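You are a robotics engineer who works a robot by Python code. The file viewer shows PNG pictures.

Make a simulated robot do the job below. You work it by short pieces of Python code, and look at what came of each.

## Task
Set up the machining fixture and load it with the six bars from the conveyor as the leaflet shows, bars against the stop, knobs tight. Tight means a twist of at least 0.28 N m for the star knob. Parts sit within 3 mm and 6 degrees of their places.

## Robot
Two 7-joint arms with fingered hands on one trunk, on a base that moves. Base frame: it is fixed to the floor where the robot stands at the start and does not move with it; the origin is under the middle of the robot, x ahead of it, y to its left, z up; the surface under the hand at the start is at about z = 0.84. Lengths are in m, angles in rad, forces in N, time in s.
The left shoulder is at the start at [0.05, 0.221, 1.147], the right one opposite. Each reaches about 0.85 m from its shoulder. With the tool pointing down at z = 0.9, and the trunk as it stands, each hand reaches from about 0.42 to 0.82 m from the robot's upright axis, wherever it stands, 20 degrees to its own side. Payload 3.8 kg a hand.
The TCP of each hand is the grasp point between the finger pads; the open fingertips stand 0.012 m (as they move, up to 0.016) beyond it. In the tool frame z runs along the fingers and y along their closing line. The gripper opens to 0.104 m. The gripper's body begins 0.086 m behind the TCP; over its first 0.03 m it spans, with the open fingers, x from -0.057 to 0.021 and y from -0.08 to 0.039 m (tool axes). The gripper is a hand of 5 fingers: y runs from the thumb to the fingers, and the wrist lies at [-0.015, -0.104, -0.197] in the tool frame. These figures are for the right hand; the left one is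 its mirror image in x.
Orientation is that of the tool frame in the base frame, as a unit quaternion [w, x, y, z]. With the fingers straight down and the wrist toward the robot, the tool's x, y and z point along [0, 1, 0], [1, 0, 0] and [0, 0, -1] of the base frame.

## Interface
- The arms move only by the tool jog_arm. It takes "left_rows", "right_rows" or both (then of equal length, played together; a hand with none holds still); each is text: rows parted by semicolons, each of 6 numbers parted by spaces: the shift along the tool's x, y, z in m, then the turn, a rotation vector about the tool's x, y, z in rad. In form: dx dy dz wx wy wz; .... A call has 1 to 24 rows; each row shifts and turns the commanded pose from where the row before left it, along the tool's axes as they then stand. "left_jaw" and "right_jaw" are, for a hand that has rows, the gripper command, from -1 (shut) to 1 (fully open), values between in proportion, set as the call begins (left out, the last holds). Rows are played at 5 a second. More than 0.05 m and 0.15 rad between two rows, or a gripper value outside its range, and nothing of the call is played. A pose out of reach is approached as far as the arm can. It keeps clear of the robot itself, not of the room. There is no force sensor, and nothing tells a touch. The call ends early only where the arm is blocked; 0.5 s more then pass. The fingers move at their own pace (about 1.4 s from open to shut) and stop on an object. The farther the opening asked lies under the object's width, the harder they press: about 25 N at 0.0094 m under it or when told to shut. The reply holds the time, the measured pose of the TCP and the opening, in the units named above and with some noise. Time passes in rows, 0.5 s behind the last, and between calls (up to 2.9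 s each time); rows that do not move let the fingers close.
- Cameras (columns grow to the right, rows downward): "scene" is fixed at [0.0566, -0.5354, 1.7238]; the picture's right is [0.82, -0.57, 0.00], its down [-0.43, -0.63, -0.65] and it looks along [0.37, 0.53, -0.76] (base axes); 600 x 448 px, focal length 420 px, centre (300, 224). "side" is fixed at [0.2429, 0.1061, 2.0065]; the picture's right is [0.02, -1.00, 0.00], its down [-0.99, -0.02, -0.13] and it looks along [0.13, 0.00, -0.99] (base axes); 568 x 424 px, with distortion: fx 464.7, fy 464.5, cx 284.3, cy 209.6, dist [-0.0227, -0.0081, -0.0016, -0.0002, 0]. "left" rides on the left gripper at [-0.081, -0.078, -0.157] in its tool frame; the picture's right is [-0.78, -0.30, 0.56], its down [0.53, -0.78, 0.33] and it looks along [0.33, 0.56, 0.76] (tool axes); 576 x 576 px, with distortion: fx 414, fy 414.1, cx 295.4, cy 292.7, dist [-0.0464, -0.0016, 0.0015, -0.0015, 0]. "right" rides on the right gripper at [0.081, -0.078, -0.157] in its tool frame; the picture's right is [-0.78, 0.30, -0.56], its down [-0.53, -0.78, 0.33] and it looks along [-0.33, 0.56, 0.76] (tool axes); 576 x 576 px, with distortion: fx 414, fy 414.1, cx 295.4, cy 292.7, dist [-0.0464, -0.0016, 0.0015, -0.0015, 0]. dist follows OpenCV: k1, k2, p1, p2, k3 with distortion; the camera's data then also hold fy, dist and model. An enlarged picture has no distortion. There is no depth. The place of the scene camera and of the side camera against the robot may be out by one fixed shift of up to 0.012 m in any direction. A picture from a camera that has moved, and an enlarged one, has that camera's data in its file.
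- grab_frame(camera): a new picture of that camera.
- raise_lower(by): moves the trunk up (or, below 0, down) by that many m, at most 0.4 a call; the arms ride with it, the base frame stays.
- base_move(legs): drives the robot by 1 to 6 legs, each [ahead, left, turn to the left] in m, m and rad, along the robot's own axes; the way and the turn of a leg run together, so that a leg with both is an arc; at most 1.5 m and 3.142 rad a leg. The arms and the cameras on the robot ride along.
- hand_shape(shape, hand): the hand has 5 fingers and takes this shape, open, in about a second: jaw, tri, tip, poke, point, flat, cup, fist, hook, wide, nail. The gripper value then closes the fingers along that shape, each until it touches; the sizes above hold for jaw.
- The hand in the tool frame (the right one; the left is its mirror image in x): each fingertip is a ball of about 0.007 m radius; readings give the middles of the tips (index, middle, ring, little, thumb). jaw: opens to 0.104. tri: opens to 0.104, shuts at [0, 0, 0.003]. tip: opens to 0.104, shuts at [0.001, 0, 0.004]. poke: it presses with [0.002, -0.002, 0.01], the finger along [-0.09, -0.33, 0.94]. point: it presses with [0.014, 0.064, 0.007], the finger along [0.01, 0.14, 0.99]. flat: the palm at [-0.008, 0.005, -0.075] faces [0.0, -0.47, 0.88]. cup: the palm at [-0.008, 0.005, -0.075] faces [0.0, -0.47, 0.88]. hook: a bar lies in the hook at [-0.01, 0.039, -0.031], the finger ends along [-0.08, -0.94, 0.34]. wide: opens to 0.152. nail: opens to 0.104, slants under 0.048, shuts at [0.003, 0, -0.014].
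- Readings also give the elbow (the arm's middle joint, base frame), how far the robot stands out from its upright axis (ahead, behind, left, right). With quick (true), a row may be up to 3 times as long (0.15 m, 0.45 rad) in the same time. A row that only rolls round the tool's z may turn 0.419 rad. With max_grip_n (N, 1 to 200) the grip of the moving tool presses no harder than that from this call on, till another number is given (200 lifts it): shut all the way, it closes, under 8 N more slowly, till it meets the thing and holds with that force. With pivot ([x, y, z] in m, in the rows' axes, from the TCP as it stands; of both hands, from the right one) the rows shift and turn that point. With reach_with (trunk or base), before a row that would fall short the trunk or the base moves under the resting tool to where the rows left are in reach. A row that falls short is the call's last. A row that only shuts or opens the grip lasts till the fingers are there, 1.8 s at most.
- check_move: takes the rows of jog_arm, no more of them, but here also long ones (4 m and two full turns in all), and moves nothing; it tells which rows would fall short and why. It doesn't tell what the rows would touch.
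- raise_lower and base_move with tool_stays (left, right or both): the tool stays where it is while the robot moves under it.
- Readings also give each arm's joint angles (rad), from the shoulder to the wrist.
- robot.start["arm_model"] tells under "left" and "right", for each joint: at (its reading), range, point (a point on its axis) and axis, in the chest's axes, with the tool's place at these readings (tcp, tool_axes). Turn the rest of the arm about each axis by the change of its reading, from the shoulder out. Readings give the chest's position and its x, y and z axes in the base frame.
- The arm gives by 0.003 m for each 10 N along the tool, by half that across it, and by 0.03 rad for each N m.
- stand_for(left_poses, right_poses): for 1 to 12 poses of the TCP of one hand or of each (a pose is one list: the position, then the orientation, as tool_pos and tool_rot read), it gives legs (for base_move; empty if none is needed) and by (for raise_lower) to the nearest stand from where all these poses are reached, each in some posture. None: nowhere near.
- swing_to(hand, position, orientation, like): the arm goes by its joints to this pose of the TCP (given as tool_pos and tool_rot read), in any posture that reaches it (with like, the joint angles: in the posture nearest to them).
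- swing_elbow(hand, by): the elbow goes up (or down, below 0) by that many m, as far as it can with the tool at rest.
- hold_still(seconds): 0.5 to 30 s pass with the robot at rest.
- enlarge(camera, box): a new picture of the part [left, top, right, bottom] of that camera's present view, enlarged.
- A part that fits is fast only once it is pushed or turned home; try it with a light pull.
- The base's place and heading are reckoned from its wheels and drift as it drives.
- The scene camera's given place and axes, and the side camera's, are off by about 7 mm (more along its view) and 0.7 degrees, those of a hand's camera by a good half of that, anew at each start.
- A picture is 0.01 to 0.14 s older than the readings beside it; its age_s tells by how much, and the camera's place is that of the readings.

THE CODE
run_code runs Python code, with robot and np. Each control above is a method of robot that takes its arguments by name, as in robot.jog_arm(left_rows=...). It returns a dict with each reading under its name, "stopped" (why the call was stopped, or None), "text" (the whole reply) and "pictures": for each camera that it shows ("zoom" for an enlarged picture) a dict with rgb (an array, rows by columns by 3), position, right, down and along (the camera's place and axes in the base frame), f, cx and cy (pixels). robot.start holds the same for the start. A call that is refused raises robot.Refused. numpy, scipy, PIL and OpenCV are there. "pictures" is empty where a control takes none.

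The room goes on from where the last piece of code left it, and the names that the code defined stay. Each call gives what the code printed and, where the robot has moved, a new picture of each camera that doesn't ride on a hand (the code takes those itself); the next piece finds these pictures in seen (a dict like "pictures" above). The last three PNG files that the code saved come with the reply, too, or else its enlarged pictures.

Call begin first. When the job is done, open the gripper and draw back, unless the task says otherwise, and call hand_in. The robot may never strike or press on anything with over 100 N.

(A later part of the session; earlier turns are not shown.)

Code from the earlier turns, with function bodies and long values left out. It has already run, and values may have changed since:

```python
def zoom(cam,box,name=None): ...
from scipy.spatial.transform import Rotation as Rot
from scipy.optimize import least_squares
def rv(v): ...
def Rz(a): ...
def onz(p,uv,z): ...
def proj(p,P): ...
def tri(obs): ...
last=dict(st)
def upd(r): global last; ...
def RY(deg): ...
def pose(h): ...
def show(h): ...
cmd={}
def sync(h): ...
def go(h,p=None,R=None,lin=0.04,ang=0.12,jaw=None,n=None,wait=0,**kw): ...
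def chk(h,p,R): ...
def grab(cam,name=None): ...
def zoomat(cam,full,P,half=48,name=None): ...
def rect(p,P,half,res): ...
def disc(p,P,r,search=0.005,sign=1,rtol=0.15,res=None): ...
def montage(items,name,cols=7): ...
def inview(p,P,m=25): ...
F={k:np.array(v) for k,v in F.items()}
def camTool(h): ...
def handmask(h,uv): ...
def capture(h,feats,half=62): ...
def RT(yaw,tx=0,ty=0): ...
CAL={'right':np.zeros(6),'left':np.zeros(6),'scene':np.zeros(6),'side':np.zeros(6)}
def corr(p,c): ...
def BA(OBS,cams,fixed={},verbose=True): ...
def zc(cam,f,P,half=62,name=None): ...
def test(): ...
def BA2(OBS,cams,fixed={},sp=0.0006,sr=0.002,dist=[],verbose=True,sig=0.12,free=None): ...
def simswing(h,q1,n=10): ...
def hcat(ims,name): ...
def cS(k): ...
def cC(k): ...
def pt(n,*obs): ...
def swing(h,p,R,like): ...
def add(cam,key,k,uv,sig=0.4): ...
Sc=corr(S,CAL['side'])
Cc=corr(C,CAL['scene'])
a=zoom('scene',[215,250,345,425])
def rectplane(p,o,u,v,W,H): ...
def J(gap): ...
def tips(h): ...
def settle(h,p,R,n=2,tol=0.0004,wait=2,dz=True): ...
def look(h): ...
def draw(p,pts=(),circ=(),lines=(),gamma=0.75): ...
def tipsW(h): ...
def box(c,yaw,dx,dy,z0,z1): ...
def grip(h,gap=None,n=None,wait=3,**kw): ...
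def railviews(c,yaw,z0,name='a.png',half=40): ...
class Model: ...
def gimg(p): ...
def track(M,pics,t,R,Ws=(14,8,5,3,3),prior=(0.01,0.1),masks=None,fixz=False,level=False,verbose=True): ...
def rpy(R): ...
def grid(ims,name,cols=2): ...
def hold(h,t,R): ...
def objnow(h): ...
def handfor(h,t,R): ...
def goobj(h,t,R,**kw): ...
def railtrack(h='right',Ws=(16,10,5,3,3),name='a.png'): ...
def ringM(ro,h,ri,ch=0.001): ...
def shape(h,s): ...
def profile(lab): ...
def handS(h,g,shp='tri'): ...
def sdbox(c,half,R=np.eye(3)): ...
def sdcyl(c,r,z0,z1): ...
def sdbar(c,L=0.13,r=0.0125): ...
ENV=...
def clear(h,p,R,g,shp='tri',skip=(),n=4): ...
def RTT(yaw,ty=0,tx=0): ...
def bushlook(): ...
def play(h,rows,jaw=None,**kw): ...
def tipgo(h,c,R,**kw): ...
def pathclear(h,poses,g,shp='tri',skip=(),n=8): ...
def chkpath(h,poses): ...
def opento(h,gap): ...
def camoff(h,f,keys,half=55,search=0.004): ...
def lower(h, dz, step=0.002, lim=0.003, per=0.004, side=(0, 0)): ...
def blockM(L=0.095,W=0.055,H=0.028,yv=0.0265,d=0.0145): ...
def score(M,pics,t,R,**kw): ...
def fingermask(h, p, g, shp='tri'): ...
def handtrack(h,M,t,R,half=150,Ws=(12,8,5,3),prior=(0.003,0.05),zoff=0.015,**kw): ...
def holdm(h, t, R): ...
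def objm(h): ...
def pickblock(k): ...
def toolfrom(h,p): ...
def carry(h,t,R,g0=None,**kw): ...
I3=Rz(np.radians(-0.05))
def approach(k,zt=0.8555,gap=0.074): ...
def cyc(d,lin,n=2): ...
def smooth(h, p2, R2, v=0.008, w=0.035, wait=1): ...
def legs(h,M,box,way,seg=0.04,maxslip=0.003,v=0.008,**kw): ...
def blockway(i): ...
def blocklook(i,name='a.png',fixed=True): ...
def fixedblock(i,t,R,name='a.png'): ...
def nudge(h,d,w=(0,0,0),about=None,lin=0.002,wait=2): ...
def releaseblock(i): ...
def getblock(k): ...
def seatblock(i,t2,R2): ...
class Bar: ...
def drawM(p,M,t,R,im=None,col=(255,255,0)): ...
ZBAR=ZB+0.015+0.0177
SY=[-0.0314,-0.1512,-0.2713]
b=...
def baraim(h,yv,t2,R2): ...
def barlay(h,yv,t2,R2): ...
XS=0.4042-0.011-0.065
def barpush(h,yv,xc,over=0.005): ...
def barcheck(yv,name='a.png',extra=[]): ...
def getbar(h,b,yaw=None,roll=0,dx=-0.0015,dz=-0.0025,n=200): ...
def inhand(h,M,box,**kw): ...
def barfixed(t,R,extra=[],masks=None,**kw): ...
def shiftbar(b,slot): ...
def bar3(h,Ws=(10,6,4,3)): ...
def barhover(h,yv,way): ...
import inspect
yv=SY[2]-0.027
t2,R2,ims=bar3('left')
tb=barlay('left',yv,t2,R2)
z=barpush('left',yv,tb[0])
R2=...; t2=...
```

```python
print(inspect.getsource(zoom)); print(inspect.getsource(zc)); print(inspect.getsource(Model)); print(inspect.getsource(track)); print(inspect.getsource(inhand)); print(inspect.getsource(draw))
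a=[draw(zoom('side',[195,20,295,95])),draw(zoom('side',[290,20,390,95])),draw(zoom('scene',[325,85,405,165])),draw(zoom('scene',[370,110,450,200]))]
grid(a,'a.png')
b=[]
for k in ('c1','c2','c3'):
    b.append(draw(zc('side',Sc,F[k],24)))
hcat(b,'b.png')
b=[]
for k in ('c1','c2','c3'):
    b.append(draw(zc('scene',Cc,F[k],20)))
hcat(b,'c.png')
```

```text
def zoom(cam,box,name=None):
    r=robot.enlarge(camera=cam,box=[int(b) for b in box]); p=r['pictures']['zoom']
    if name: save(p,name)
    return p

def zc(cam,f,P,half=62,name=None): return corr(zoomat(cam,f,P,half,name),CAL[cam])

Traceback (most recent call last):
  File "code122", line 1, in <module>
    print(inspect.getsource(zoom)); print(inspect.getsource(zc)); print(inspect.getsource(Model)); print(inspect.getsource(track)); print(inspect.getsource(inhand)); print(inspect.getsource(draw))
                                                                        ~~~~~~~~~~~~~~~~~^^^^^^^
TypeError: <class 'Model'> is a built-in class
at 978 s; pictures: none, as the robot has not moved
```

```python
a=[draw(zoom('side',[195,20,295,95])),draw(zoom('side',[290,20,390,95])),draw(zoom('scene',[325,85,405,165])),draw(zoom('scene',[370,110,450,200]))]
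grid(a,'a.png')
b=[]
for k in ('c1','c2','c3'):
    b.append(draw(zc('side',Sc,F[k],24)))
hcat(b,'b.png')
b=[]
for k in ('c1','c2','c3'):
    b.append(draw(zc('scene',Cc,F[k],20)))
hcat(b,'c.png')
```

```text
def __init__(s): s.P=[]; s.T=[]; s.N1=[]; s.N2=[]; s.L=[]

at 978 s; pictures: a.png, b.png, c.png
```

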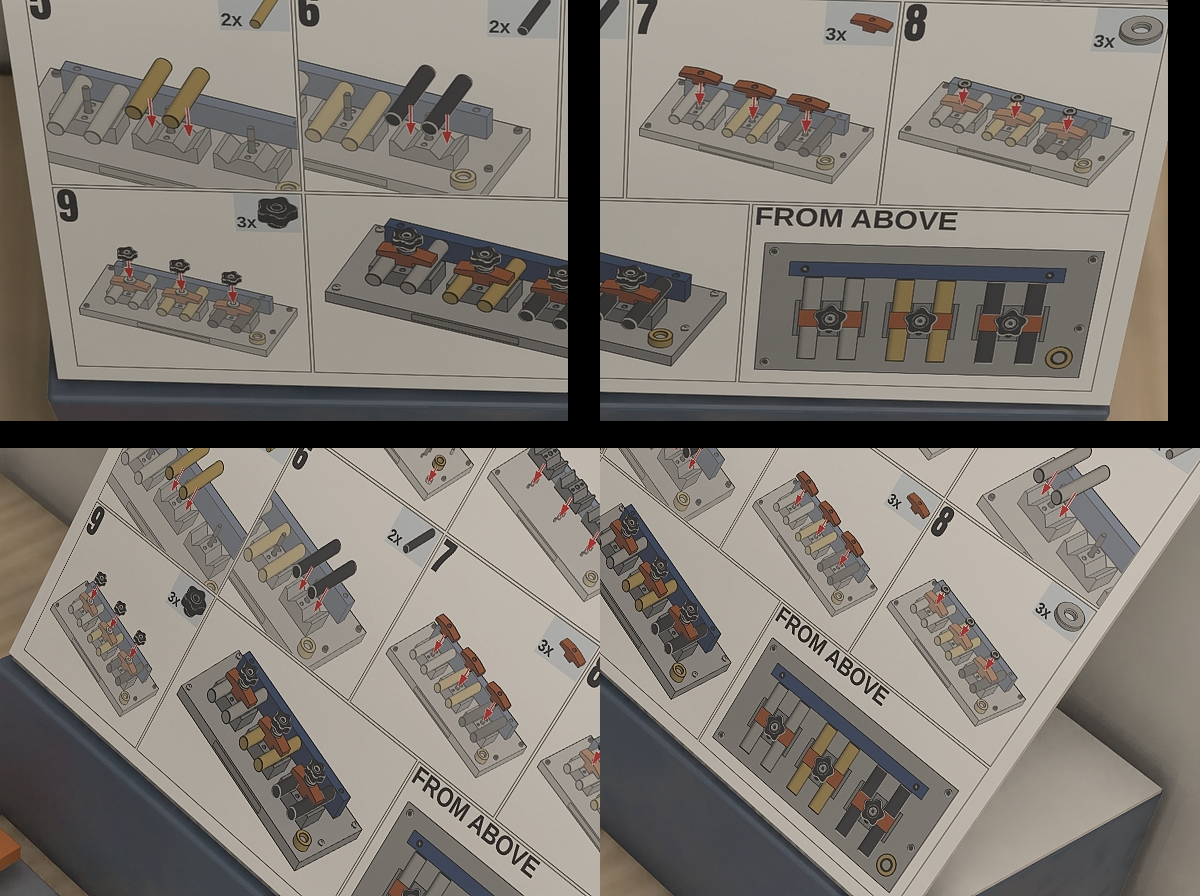

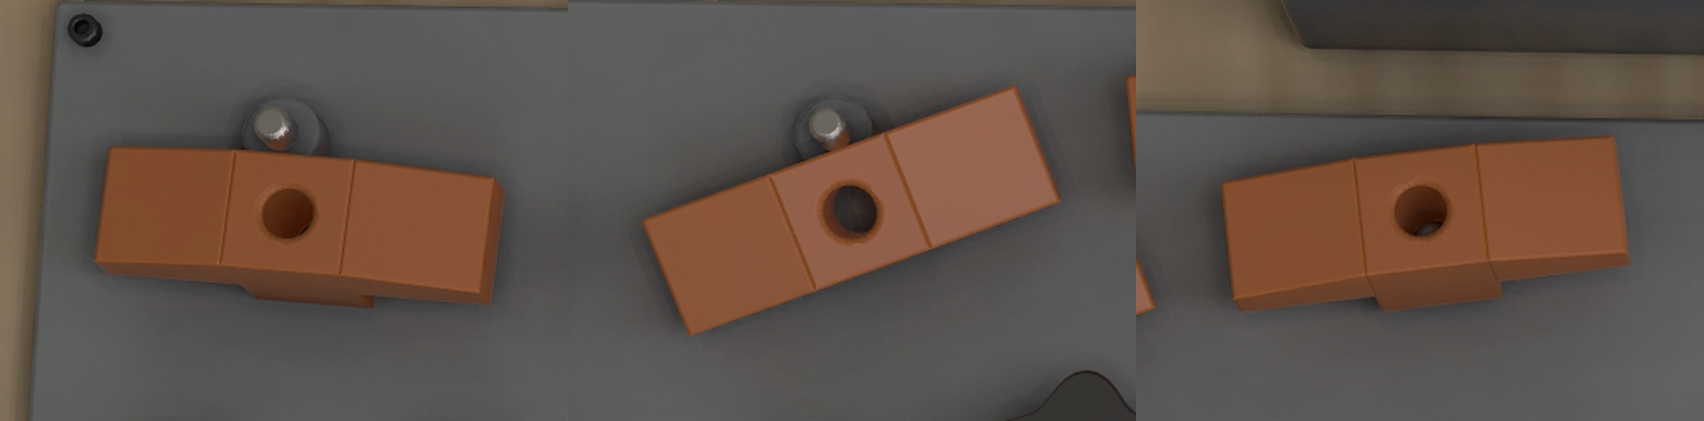

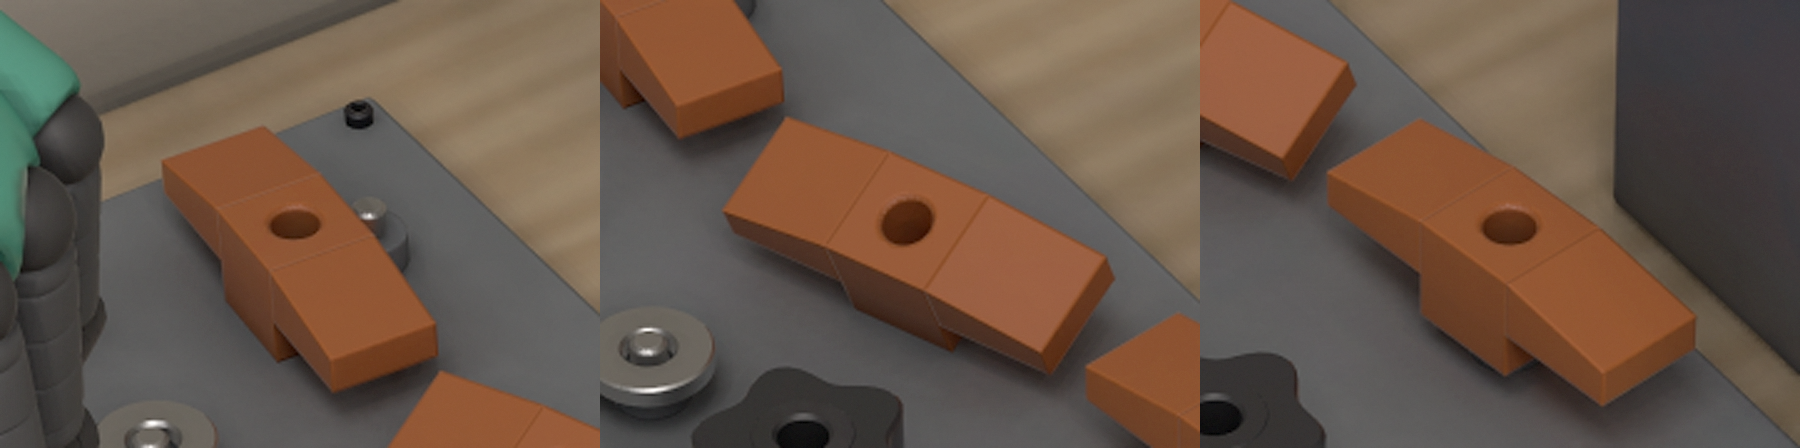

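```python
zs={k:zc('side',Sc,F[k],24) for k in ('c1','c2','c3')}; zq={k:zc('scene',Cc,F[k],20) for k in ('c1','c2','c3')}
# local points: (sx, y kind, z kind)
def cp(d,sx,yk,zk):
    W,a,L,H,hw,he=d
    return np.array([sx*W/2,{'a':a,'-a':-a,'L':L,'-L':-L}[yk],{'0':0,'H':-H,'w':-hw,'e':-he}[zk]])
obs={'c3':[(zq,(-1,'L','e'),(129,175)),(zq,(-1,'L','w'),(129,207)),(zq,(-1,'a','0'),(222,217)),(zq,(-1,'a','H'),(221,310)),(zq,(-1,'-a','0'),(305,285)),(zq,(-1,'-a','H'),(305,375)),(zq,(-1,'-L','e'),(405,371)),(zq,(-1,'-L','w'),(404,404)),(zq,(1,'-L','e'),(495,318)),(zq,(1,'-L','w'),(494,350)),(zq,(1,'L','e'),(220,120)),(zq,(1,'-a','0'),(397,230)),
 (zs,(1,'L','e'),(88,184)),(zs,(-1,'L','e'),(98,299)),(zs,(1,'a','0'),(218,159)),(zs,(-1,'a','0'),(231,275)),(zs,(1,'-a','0'),(340,144)),(zs,(-1,'-a','0'),(353,260)),(zs,(1,'-L','e'),(478,136)),(zs,(-1,'-L','e'),(491,251)),(zs,(-1,'-a','H'),(367,297)),(zs,(-1,'a','H'),(246,311))],
'c1':[(zq,(-1,'L','e'),(162,160)),(zq,(-1,'L','w'),(164,191)),(zq,(1,'L','e'),(265,127)),(zq,(-1,'a','0'),(220,205)),(zq,(-1,'-a','0'),(273,269)),(zq,(-1,'-a','H'),(279,359)),(zq,(-1,'-L','e'),(332,360)),(zq,(-1,'-L','w'),(334,391)),(zq,(1,'-L','e'),(436,323)),(zq,(1,'-L','w'),(437,354)),
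 (zs,(1,'L','e'),(111,148)),(zs,(-1,'L','e'),(96,261)),(zs,(1,'a','0'),(235,152)),(zs,(-1,'a','0'),(220,266)),(zs,(1,'-a','0'),(355,161)),(zs,(-1,'-a','0'),(340,275)),(zs,(1,'-L','e'),(495,178)),(zs,(-1,'-L','e'),(481,292)),(zs,(-1,'-a','H'),(374,308))],
'c2':[(zq,(1,'L','e'),(187,118)),(zq,(-1,'L','e'),(124,211)),(zq,(-1,'L','w'),(133,238)),(zq,(1,'a','0'),(289,152)),(zq,(-1,'a','0'),(226,245)),(zq,(1,'-a','0'),(387,197)),(zq,(-1,'-a','0'),(325,289)),(zq,(1,'-L','e'),(505,257)),(zq,(-1,'-L','e'),(441,348)),(zq,(-1,'-L','w'),(451,374)),(zq,(-1,'-a','H'),(352,350)),
 (zs,(1,'L','e'),(75,221)),(zs,(-1,'L','e'),(122,335)),(zs,(1,'a','0'),(201,176)),(zs,(-1,'a','0'),(248,290)),(zs,(1,'-a','0'),(317,133)),(zs,(-1,'-a','0'),(364,248)),(zs,(1,'-L','e'),(449,86)),(zs,(-1,'-L','e'),(492,201))]}
ks=['c1','c2','c3']
def f(x):
    r=[]
    for i,k in enumerate(ks):
        t=x[6+6*i:9+6*i]; R=rv(x[9+6*i:12+6*i])
        for Z,q,uv in obs[k]: r+=list(proj(Z[k],t+R@cp(x[:6],*q))-uv)
    return np.array(r)
x0=np.r_[0.026,0.013,0.043,0.024,0.014,0.005,np.concatenate([np.r_[F[k],0,0,0] for k in ks])]
s=least_squares(f,x0,x_scale=0.001,loss='soft_l1'); print(s.x[:6]*1e3, 'rms',np.sqrt((s.fun**2).mean()))
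CD=s.x[:6]
W,a,L,H,hw,he=CD
CLM=Model(); CLM.prism([(-a,-H),(a,-H),(a,-hw),(L,-hw),(L,-he),(a,0),(-a,0),(-L,-he),(-L,-hw),(-a,-hw)],-W/2,W/2,skip=(2,9)); CLM.circle((0,0,0),0.0059,n=24); CLM.done()
CP={}; ims=[];ims2=[]
for i,k in enumerate(ks):
    t=s.x[6+6*i:9+6*i]; R=rv(s.x[9+6*i:12+6*i]); print(k,t,rpy(R))
    t,R=track(CLM,[zs[k],zq[k]],t,R,Ws=(5,4,3),prior=(0.002,0.03)); CP[k]=(t,R); ims.append(drawM(zs[k],CLM,t,R)); ims2.append(drawM(zq[k],CLM,t,R))
hcat(ims,'b.png'); hcat(ims2,'c.png')
```

```text
[25.4561 13.0211 41.8897 24.0046 13.6107  5.135 ] rms 1.3242666102637828
c1 [0.5969 0.4893 0.8733] [-0.0627  0.4379 -3.7951]
track [0.5968 0.4898 0.8728] rot deg [ 0.17  0.6  -3.92]  inl ['165/246', '149/246']
c2 [0.5964 0.3787 0.8758] [  7.5756 -19.715   21.5837]
track [0.5962 0.3786 0.8758] rot deg [  8.16 -19.19  21.68]  inl ['114/196', '150/246']
c3 [0.6204 0.278  0.88  ] [-0.3828  0.8079  7.9534]
track [0.6199 0.2778 0.8807] rot deg [ 0.56 -0.    8.16]  inl ['146/230', '151/246']
at 978 s; pictures: b.png, c.png
```

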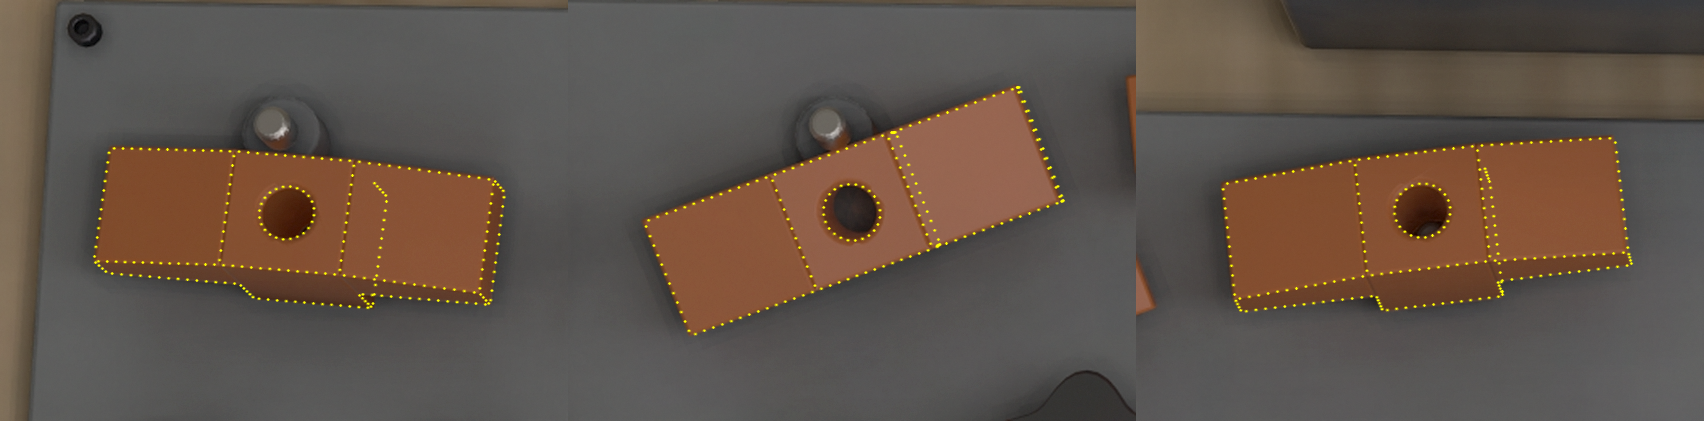

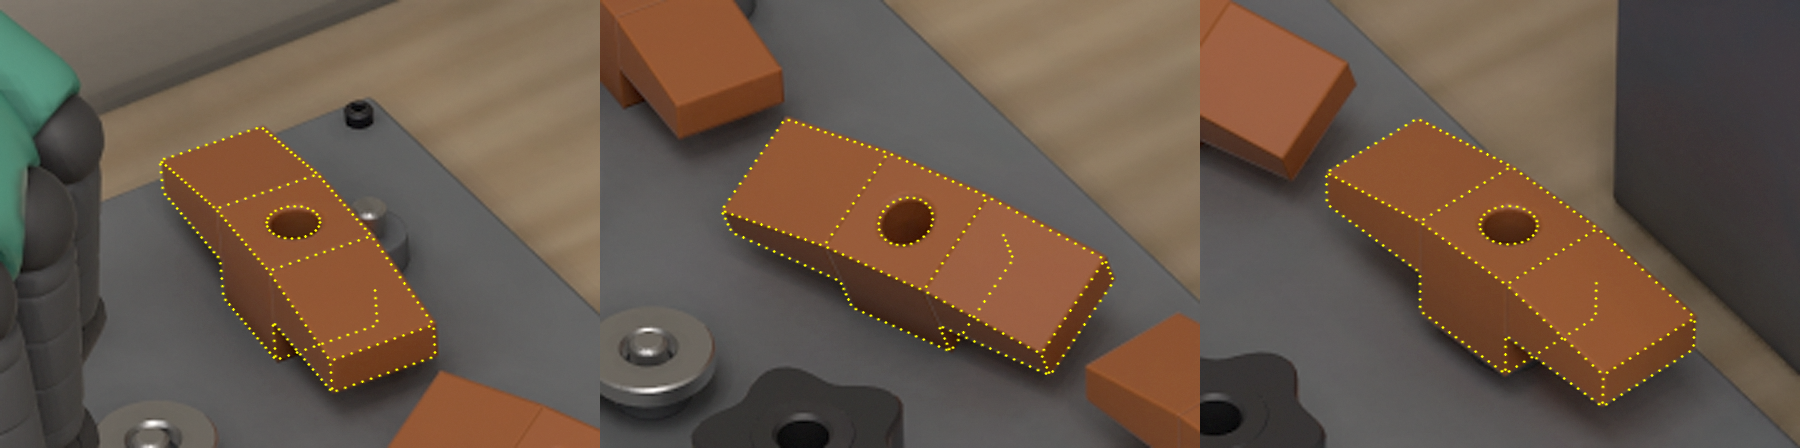

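```python
print('peg1',tri([(zs['c1'],(272,123)),(zq['c1'],(370,207))]) if False else '')
```

```text
peg1 
at 978 s; pictures: none, as the robot has not moved
```

```python
pg1=pt('peg1',(zs['c1'],(272,123)),(zq['c1'],(370,207)))
print(onz(zs['c2'],(257,123),pg1[2]))
def sdclamp(t,R):
    f1=sdbox(t+R@[0,0,-0.012],(0.013,0.013,0.012),R); f2=sdbox(t+R@[0,0,-0.009],(0.013,0.042,0.005),R); f3=sdbox(t+R@[0,0,-0.006],(0.013,0.027,0.004),R)
    return lambda P:np.minimum(np.minimum(f1(P),f2(P)),f3(P))
for k in ks: ENV[k]=sdclamp(*CP[k])
pg2=np.ravel(onz(zs['c2'],(257,123),pg1[2]))
for n_,p_ in (('p1',pg1),('p2',pg2)):
    fa=sdcyl(p_,0.0045,0.848,p_[2]); fb=sdcyl(p_,0.0095,0.848,0.8565); ENV[n_]=(lambda fa,fb:lambda P:np.minimum(fa(P),fb(P)))(fa,fb)
def gpose(k,yaw,depth=0.0093,ty=0,tx=0):
    t,R=CP[k]; Rg=R@RTT(yaw,ty,tx); return t+R@[0,0,-depth]-Rg@[0,0,0.0035],Rg
for k in ks:
    for yaw,g in ((0,0.040),(90,0.094),(-90,0.094)):
        for ty,tx in ((0,0),(15,0),(-15,0),(0,-15),(0,15)):
            if yaw!=0 and tx!=0: continue
            if yaw==0 and ty!=0: continue
            p,Rg=gpose(k,yaw,ty=ty,tx=tx)
            print(k,yaw,ty,tx,'z axis',np.round(Rg[:,2],2),clear('left',p,Rg,g,skip=(k,),n=3),chkpath('left',[((0.46,0.34,1.03),RY(0)),(p+[0,0,0.08],Rg),(p,Rg)])[:90])
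```

```text
peg1 [0.6205 0.4976 0.8621] [0.24 0.24]
[0.6202 0.3884 0.8621]
c1 0 0 0 z axis [-0.01  0.   -1.  ] [(-6.9, 'p1'), (7.2, 'tray'), (13.7, 'table')] left hand would fall short: row 24 (row 24: the arm is stretched; short by 0.01 m and 0.0 
c1 0 0 -15 z axis [ 0.25 -0.01 -0.97] [(0.1, 'p1'), (1.0, 'tray'), (7.5, 'table')] every row is in reach
c1 0 0 15 z axis [-0.27  0.02 -0.96] [(-9.2, 'p1'), (0.2, 'tray'), (6.7, 'table')] left hand would fall short: row 16, 17, 18, 19, 20, 21, 22, 23, 24 (row 16: the arm is str
c1 90 0 0 z axis [-0.01  0.   -1.  ] [(3.0, 'c2'), (7.5, 'tray'), (14.0, 'table')] left hand would fall short: row 18, 19, 20, 21, 22, 23, 24 (row 18: the arm is stretched; 
c1 90 15 0 z axis [-0.27  0.02 -0.96] [(2.6, 'c2'), (5.4, 'tray'), (11.9, 'table')] left hand would fall short: row 16, 17, 18, 19, 20, 21, 22, 23, 24 (row 16: the arm is str
c1 90 -15 0 z axis [ 0.25 -0.01 -0.97] [(3.7, 'c2'), (5.5, 'tray'), (12.0, 'table')] every row is in reach
c1 -90 0 0 z axis [-0.01  0.   -1.  ] [(-49.0, 'wall'), (0.5, 'c2'), (7.3, 'tray')] left hand would fall short: row 14, 15, 16, 17, 18, 19, 20, 21, 22, 23, 24 (row 14: the ar
c1 -90 15 0 z axis [ 0.25 -0.01 -0.97] [(-52.6, 'wall'), (-1.2, 'c2'), (5.3, 'tray')] left hand would fall short: row 15, 16, 17, 18, 19, 20, 21, 22, 23, 24 (row 15: the arm is
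c1 -90 -15 0 z axis [-0.27  0.02 -0.96] [(-45.5, 'wall'), (1.1, 'c2'), (5.1, 'tray')] left hand would fall short: row 13, 14, 15, 16, 17, 18, 19, 20, 21, 22, 23, 24 (row 13: th
c2 0 0 0 z axis [ 0.33  0.14 -0.93] [(1.6, 'tray'), (7.0, 'k1'), (7.3, 'p2')] every row is in reach
c2 0 0 -15 z axis [ 0.54  0.22 -0.81] [(-4.9, 'tray'), (-2.2, 'k1'), (1.6, 'table')] every row is in reach
c2 0 0 15 z axis [ 0.09  0.05 -0.99] [(1.3, 'p2'), (8.8, 'tray'), (14.8, 'k1')] every row is in reach
c2 90 0 0 z axis [ 0.33  0.14 -0.93] [(-1.4, 'c3'), (7.5, 'c1'), (8.6, 'tray')] every row is in reach
c2 90 15 0 z axis [ 0.09  0.05 -0.99] [(-0.8, 'c3'), (6.3, 'c1'), (8.1, 'leaflet')] left hand would fall short: row 17, 18, 19, 20, 21, 22, 23, 24 (row 17: the arm is stretch
c2 90 -15 0 z axis [ 0.54  0.22 -0.81] [(-3.2, 'k1'), (-2.6, 'c3'), (6.7, 'tray')] every row is in reach
c2 -90 0 0 z axis [ 0.33  0.14 -0.93] [(-7.6, 'c3'), (7.7, 'tray'), (10.1, 'c1')] every row is in reach
c2 -90 15 0 z axis [ 0.54  0.22 -0.81] [(-9.1, 'c3'), (5.8, 'tray'), (10.1, 'c1')] every row is in reach
c2 -90 -15 0 z axis [ 0.09  0.05 -0.99] [(-5.9, 'c3'), (9.8, 'tray'), (10.0, 'c1')] left hand would fall short: row 16, 17, 18, 19, 20, 21, 22, 23, 24 (row 16: the arm is str
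c3 0 0 0 z axis [ 0.    0.01 -1.  ] [(-6.2, 'lbox'), (4.5, 'leaflet'), (15.3, 'tray')] every row is in reach
c3 0 0 -15 z axis [ 0.26  0.05 -0.97] [(5.4, 'lbox'), (8.6, 'k2'), (8.6, 'tray')] every row is in reach
c3 0 0 15 z axis [-0.26 -0.03 -0.97] [(-14.3, 'lbox'), (-7.3, 'leaflet'), (8.4, 'tray')] every row is in reach
c3 90 0 0 z axis [ 0.    0.01 -1.  ] [(-15.6, 'leaflet'), (-0.4, 'c2'), (15.3, 'tray')] left hand would fall short: row 16, 17, 18, 19, 20, 21, 22, 23, 24 (row 16: the arm is str
c3 90 15 0 z axis [-0.26 -0.03 -0.97] [(-9.1, 'leaflet'), (-0.6, 'c2'), (9.3, 'lbox')] left hand would fall short: row 15, 16, 17, 18, 19, 20, 21, 22, 23, 24 (row 15: the arm is
c3 90 -15 0 z axis [ 0.26  0.05 -0.97] [(-1.3, 'c2'), (13.7, 'tray'), (17.3, 'k2')] left hand would fall short: row 24 (row 24: the arm is stretched; short by 0.011 m and 0.0
c3 -90 0 0 z axis [ 0.    0.01 -1.  ] [(-3.0, 'lbox'), (-1.7, 'leaflet'), (-0.9, 'c2')] left hand would fall short: row 16, 17, 18, 19, 20, 21, 22, 23, 24 (row 16: the arm is str
c3 -90 15 0 z axis [ 0.26  0.05 -0.97] [(-0.9, 'c2'), (12.6, 'tray'), (14.9, 'lbox')] left hand would fall short: row 21, 22, 23, 24 (row 21: the arm is stretched; short by 0.0
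c3 -90 -15 0 z axis [-0.26 -0.03 -0.97] [(-19.1, 'lbox'), (-16.4, 'leaflet'), (-0.8, 'c2')] left hand would fall short: row 15, 16, 17, 18, 19, 20, 21, 22, 23, 24 (row 15: the arm is
at 978 s; pictures: scene, side
```

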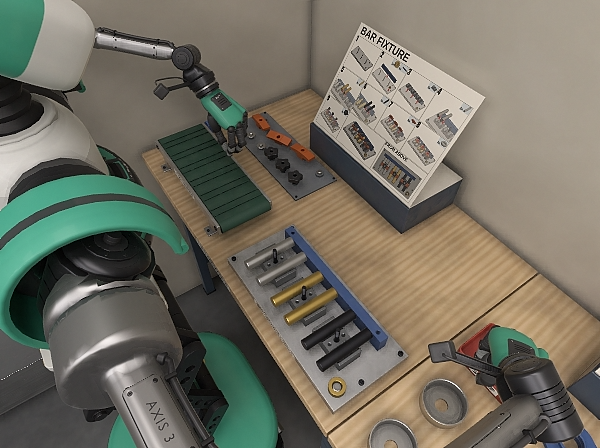

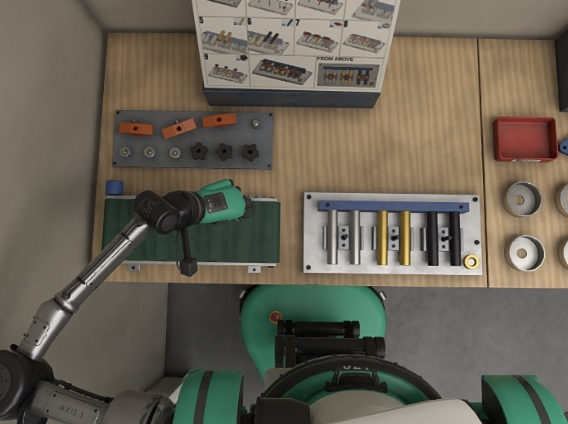

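```python
h='left'
p,Rg=gpose('c2',0,depth=0.009,tx=3); ax=Rg[:,2]
print(clear(h,p,Rg,0.037,skip=('c2',)), pathclear(h,[(p-0.09*ax,Rg),(p,Rg)],0.037,skip=('c2',)), pathclear(h,[cmd[h],((0.46,0.34,1.03),RY(0)),(p-0.09*ax,Rg)],0.037))
go(h,(0.46,0.34,1.03),RY(0),jaw=J(0.037),max_grip_n=200); go(h,p-0.09*ax,Rg); go(h,p-0.03*ax,Rg,lin=0.02,wait=3); settle(h,p-0.03*ax,Rg,n=1); show(h); tips(h)
boxC={'left':[205,270,405,470],'right':[185,270,385,470]}
z=corr(zoom(h,boxC[h]),CAL[h]); t0,R0c=CP['c2']
t,R=track(CLM,[z],t0,R0c,Ws=(10,6,4,3),prior=(0.002,0.01),masks=[fingermask(h,z,0.037)]); print('off',t-t0)
hcat([drawM(z,CLM,t0,R0c),drawM(z,CLM,t,R),draw(zc('scene',Cc,t0,30))],'a.png')
```

```text
[(3.8, 'tray'), (5.8, 'p2'), (9.5, 'k1'), (10.3, 'table')] (3.8, 'tray') (55.7, 'k1')
left [0.5878 0.3761 0.8998] yaw 21.62 tilt 7.01 -16.31 gap 0.0369 q [ 0.71  0.88 -1.16  1.33  0.03 -0.73  1.49] t 984.2
left tri gap 0.0369 [[-0.0079, 0.0249, 0.0047], [0.009, 0.0253, 0.0039], [0.0255, -0.0068, -0.0552], [0.0358, -0.0079, -0.0621], [0.0014, -0.0274, 0.003]]
track [0.5967 0.3782 0.8776] rot deg [  8.28 -19.07  21.31]  inl ['103/162']
off [ 0.0005 -0.0004  0.0018]
at 984 s; pictures: scene, side, a.png
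```

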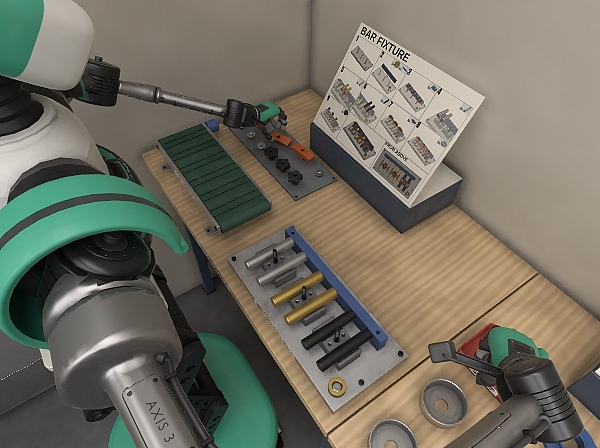

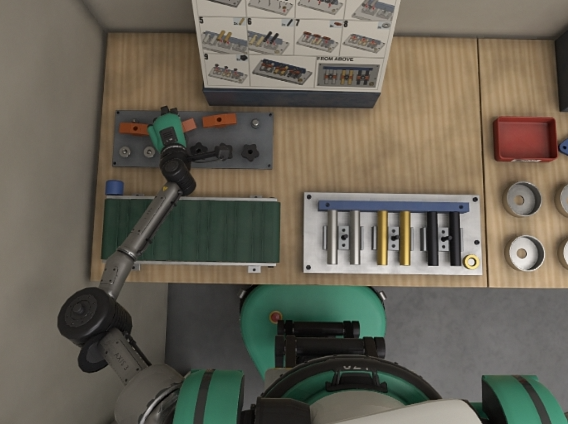

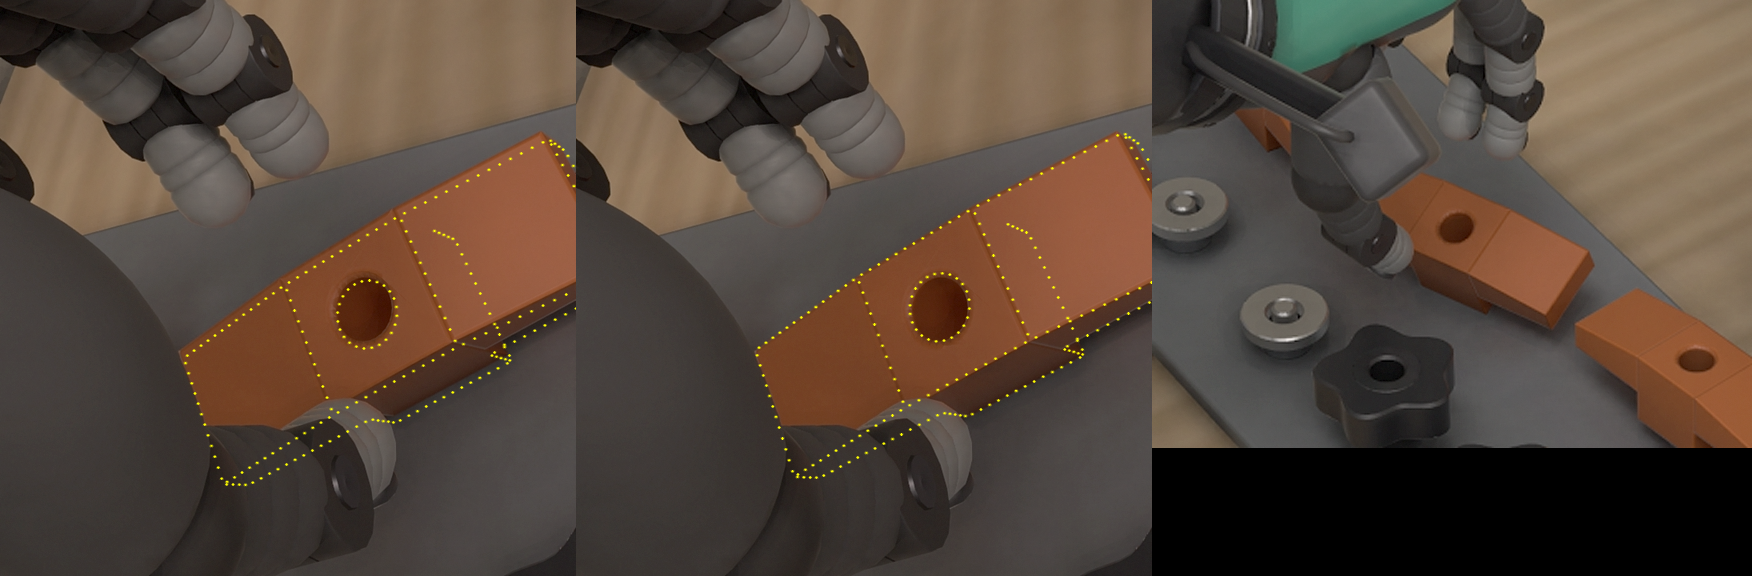

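```python
boxC={'left':[220,280,425,485],'right':[166,280,371,485]}
kwc=dict(Ws=(12,8,5,3),prior=(0.003,0.06))
d=0.6*(t-t0)
go(h,cmd[h][0]+0.03*ax+d,lin=0.006,wait=3); settle(h,p+d,Rg,n=1); show(h)
holdm(h,t,R); t,R,z0=inhand(h,CLM,boxC[h],**kwc); i0=drawM(z0,CLM,t,R)
grip(h,n=14,wait=4); t,R,z1=inhand(h,CLM,boxC[h],**kwc); i1=drawM(z1,CLM,t,R)
go(h,cmd[h][0]+[-0.003,0,0.010],lin=0.003,wait=2); t,R,z2=inhand(h,CLM,boxC[h],**kwc)
upd(robot.hold_still(seconds=3)); t,R,z2=inhand(h,CLM,boxC[h],**kwc); tips(h)
hcat([i0,i1,drawM(z2,CLM,t,R)],'a.png')
```

```text
left [0.5973 0.3787 0.8713] yaw 21.62 tilt 7.01 -16.31 gap 0.0369 q [ 0.7   0.8  -1.15  1.18 -0.02 -0.66  1.51] t 986.6
track [0.5964 0.3777 0.8758] rot deg [  7.34 -19.78  21.36]  inl ['135/180']
   in hand [-0.38 -0.1  -5.53] [-0.36 -0.98 -0.21] gap 0.0369
left tri gap 0.0227 [[-0.0095, 0.0173, 0.0034], [0.0088, 0.0184, 0.0038], [0.0246, -0.0048, -0.0655], [0.0378, -0.0061, -0.0714], [0.0002, -0.018, 0.0021]]
track [0.5962 0.3783 0.8743] rot deg [  7.03 -19.01  19.83]  inl ['110/144']
   in hand [ 0.36 -0.38 -4.23] [0.81 0.09 1.54] gap 0.0227
track [0.593  0.3809 0.8873] rot deg [  5.82 -18.09  19.84]  inl ['89/142']
   in hand [ 0.26 -0.76 -4.52] [ 1.35 -0.92 -0.07] gap 0.0226
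track [0.5929 0.3808 0.8872] rot deg [  6.32 -17.67  19.95]  inl ['94/141']
   in hand [ 0.29 -0.89 -4.55] [ 0.2   0.62 -0.02] gap 0.0226
left tri gap 0.0226 [[-0.0095, 0.0173, 0.0034], [0.0088, 0.0184, 0.0038], [0.0245, -0.0041, -0.065], [0.0378, -0.0061, -0.0714], [0.0002, -0.018, 0.0021]]
at 993 s; pictures: scene, side, a.png
```

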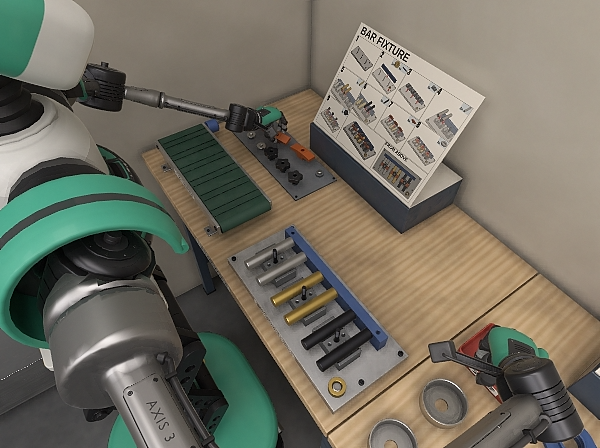

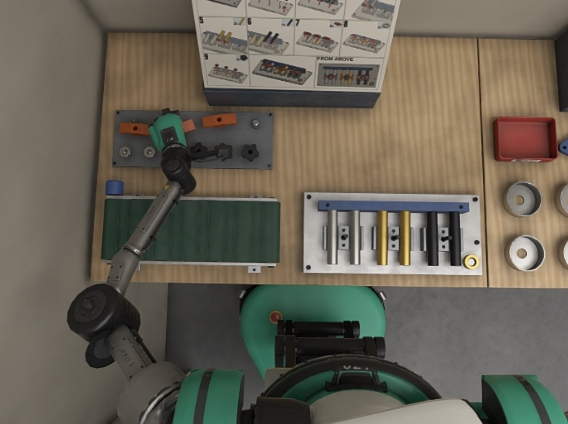

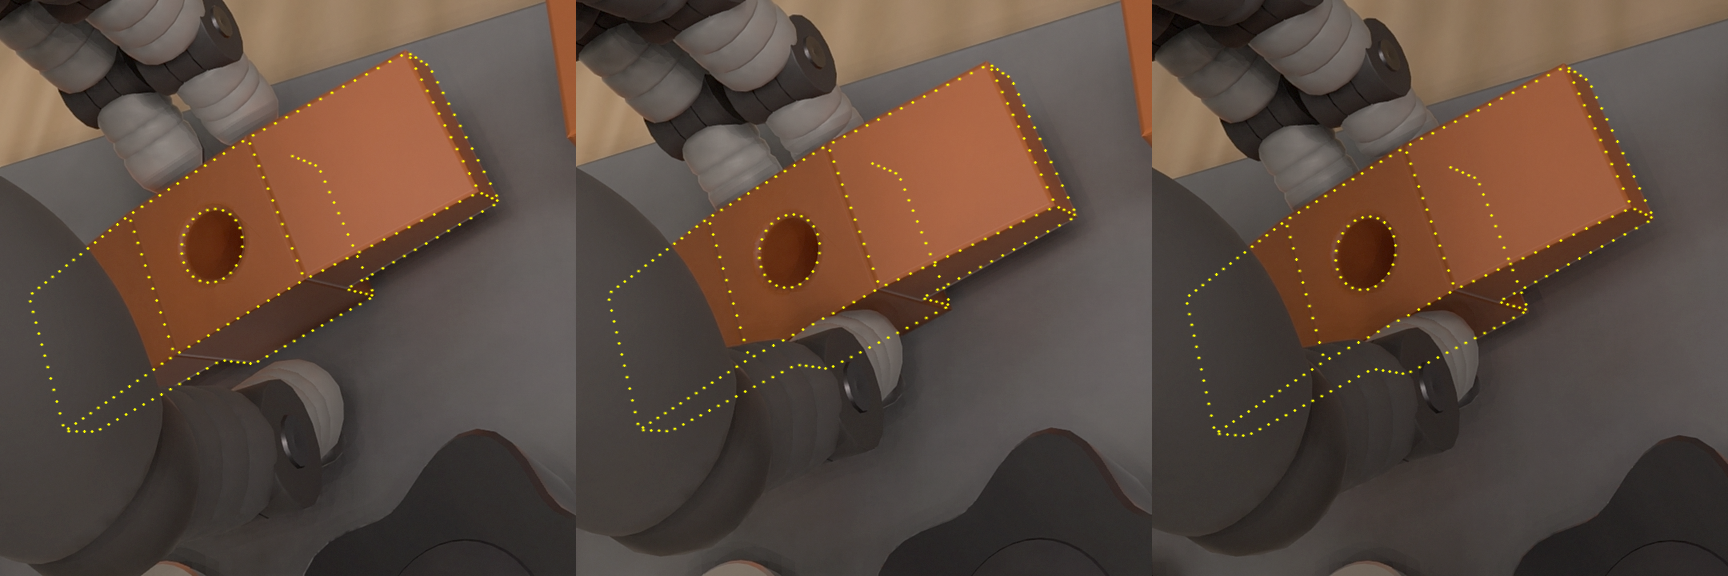

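```python
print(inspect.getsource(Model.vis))
def inclamp(P):
    W,a,L,H,hw,he=CD; y=abs(P[...,1]); e=0.0004
    top=np.where(y<a,0,-(y-a)/(L-a)*he); bot=np.where(y<a-e,-H,-hw)
    return (abs(P[...,0])<W/2-e)&(y<L-e)&(P[...,2]<top-e)&(P[...,2]>bot+e)
def cvis(p,t,R):
    m=Model.vis(CLM,p,t,R); c=R.T@(np.asarray(p['position'])-t); d=c-CLM.P; d/=np.linalg.norm(d,axis=1,keepdims=True)
    Q=CLM.P[:,None]+np.arange(0.001,0.04,0.001)[None,:,None]*d[:,None]
    return m&~inclamp(Q).any(1)
CLM.vis=cvis
ENV.pop('c2',None)
t0,R0c=objnow(h)
s1=np.array(F['st1']); print(s1,F['st2'],F['st3'])
way=[(t0+[-0.01,0,0.035],R0c),(np.array([0.55,0.33,0.94]),I3),(np.array([0.48,0.12,0.95]),I3),(np.array([0.44,0.03,0.975]),I3),(np.r_[s1[:2],0.975],I3)]
c=chkpath(h,[handfor(h,*w) for w in way]+[handfor(h,np.r_[s1[:2],0.92],I3)]); print(c,pathclear(h,[handfor(h,*w) for w in way]+[handfor(h,np.r_[s1[:2],0.9215],I3)],0.023)); assert c.startswith('every')
t,R,z=legs(h,CLM,boxC[h],way,seg=0.08,**kwc); show(h)
hcat([drawM(z,CLM,t,R),drawM(zc('side',Sc,t,30),CLM,t,R),drawM(zc('scene',Cc,t-[0,0,0.015],30),CLM,t,R)],'a.png')
```

```text
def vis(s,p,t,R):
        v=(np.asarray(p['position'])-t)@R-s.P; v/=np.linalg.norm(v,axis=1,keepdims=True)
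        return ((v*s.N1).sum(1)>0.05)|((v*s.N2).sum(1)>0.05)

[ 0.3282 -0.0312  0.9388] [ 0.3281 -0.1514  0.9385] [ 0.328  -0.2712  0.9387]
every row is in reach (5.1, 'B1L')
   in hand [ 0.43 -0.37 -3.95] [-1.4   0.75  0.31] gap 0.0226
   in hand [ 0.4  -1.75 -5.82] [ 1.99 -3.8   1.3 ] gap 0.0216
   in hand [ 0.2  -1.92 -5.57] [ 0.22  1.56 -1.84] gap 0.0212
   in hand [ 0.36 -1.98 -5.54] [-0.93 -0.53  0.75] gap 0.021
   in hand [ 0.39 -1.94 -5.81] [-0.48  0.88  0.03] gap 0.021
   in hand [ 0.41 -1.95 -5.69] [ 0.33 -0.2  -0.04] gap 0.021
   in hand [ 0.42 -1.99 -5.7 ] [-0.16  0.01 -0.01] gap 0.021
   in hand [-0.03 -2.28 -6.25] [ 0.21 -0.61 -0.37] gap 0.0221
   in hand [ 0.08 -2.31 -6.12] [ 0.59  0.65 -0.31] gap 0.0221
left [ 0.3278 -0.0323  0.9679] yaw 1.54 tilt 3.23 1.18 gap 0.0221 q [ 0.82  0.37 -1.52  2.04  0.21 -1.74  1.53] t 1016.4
at 1016 s; pictures: scene, side, a.png
```

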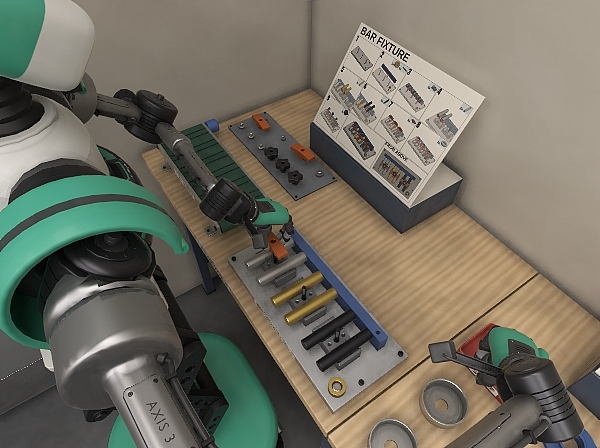

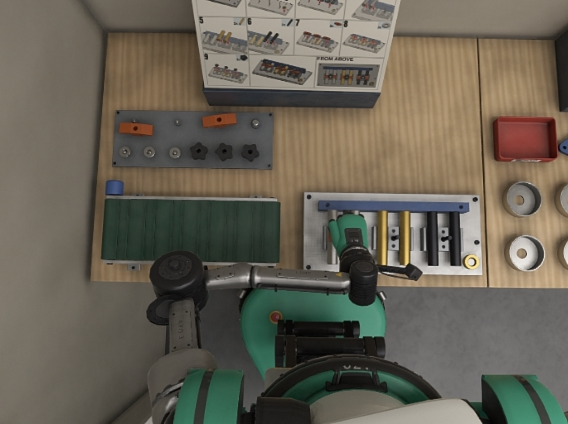

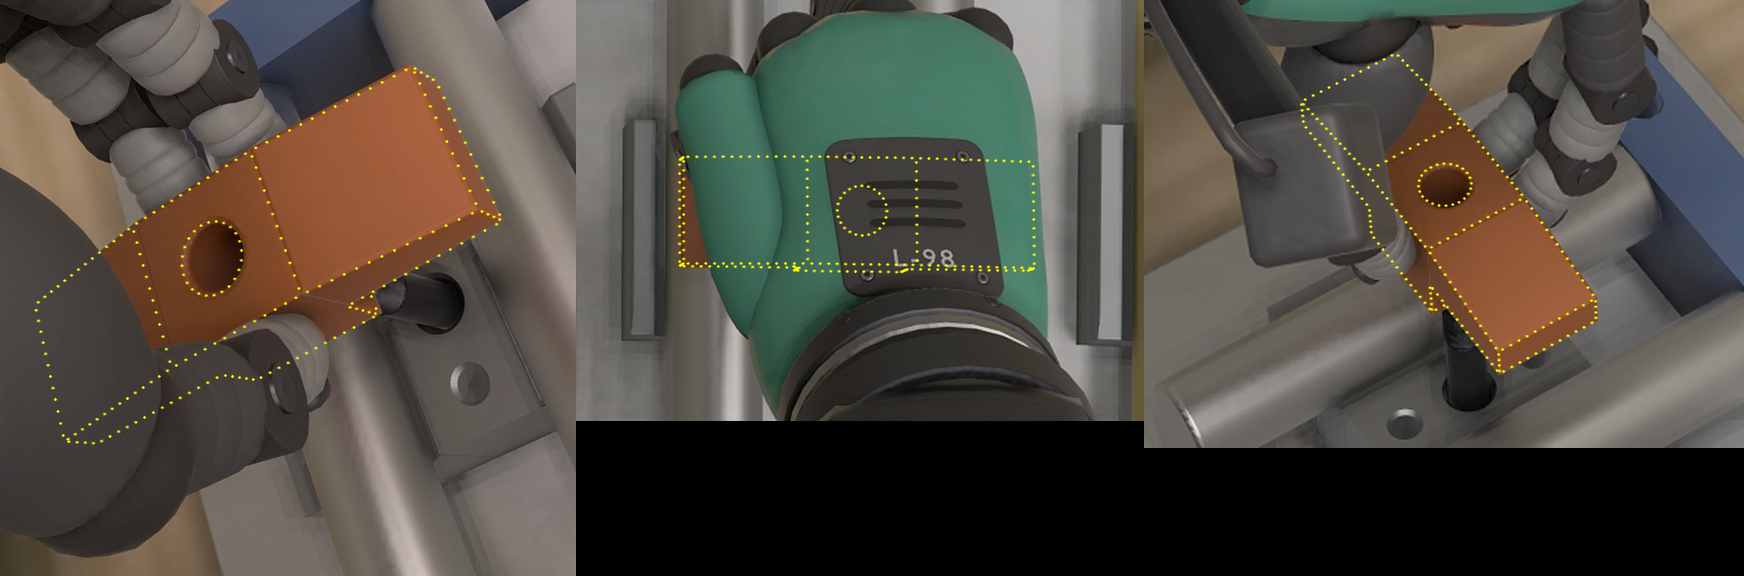

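```python
def clamp3(h,Ws=(8,5,4,3),verbose=True):
    t,R,z=inhand(h,CLM,boxC[h],verbose=False,**kwc)
    pics=[zc('side',Sc,t,27),zc('scene',Cc,t-[0,0,0.012],27)]; g=last[h+'_finger_gap']
    ms=[fingermask(h,q,g) for q in pics]
    t1,R1=track(CLM,pics,t,R,Ws=Ws,prior=(0.002,0.01),masks=ms,verbose=verbose)
    # shift the hand picture's camera by the difference, then a joint fit for the tilt
    z2=dict(z); z2['position']=np.asarray(z['position'])+(t1-t)
    t2,R2=track(CLM,pics+[z2],t1,R1,Ws=(5,3,3),prior=(0.002,0.03),masks=ms+[fingermask(h,z,g)],verbose=verbose)
    print('hand view',t,np.round(rpy(R),2),' fixed-hand mm',np.round((t2-t)*1e3,1),' hole bottom',t2+R2@[0,0,-0.024])
    return t2,R2,[drawM(q,CLM,t2,R2) for q in pics+[z2]]
def clampaim(h,s,t2,R2,ztop,yaw=0):
    w=np.degrees(Rot.from_matrix(Rz(np.radians(yaw))@R2.T).as_rotvec()); b=t2+R2@[0,0,-0.024]
    nudge(h,np.r_[s[:2],ztop-0.024]-b,0.8*w,about=b)
t2,R2,ims=clamp3(h); clampaim(h,s1,t2,R2,0.9665)
t2,R2,ims=clamp3(h); hcat(ims,'a.png'); show(h); print('stud',s1)
```

```text
in hand [ 0.07 -2.32 -6.21] [-0.11  0.16 -0.02] gap 0.0221
track [ 0.3262 -0.0315  0.9746] rot deg [1.32 0.8  0.17]  inl ['18/41', '94/128']
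track [ 0.3262 -0.0315  0.9747] rot deg [1.25 0.59 0.19]  inl ['18/40', '98/128', '97/123']
hand view [ 0.3264 -0.0313  0.9744] [1.02 0.29 0.17]  fixed-hand mm [-0.2 -0.3  0.3]  hole bottom [ 0.326  -0.031   0.9507]
   in hand [ 0.11 -2.27 -6.06] [ 0.11 -0.25  0.15] gap 0.022
track [ 0.3284 -0.0314  0.9659] rot deg [0.27 0.27 0.14]  inl ['23/36', '91/130']
track [ 0.3284 -0.0314  0.966 ] rot deg [0.27 0.16 0.15]  inl ['23/36', '88/130', '99/124']
hand view [ 0.3286 -0.0319  0.9667] [-0.23 -0.01  0.  ]  fixed-hand mm [-0.2  0.4 -0.7]  hole bottom [ 0.3283 -0.0313  0.942 ]
left [ 0.3307 -0.0329  0.9613] yaw 1.46 tilt 2.18 0.76 gap 0.022 q [ 0.81  0.38 -1.52  2.03  0.19 -1.71  1.54] t 1018.1
stud [ 0.3282 -0.0312  0.9388]
at 1018 s; pictures: scene, side, a.png
```

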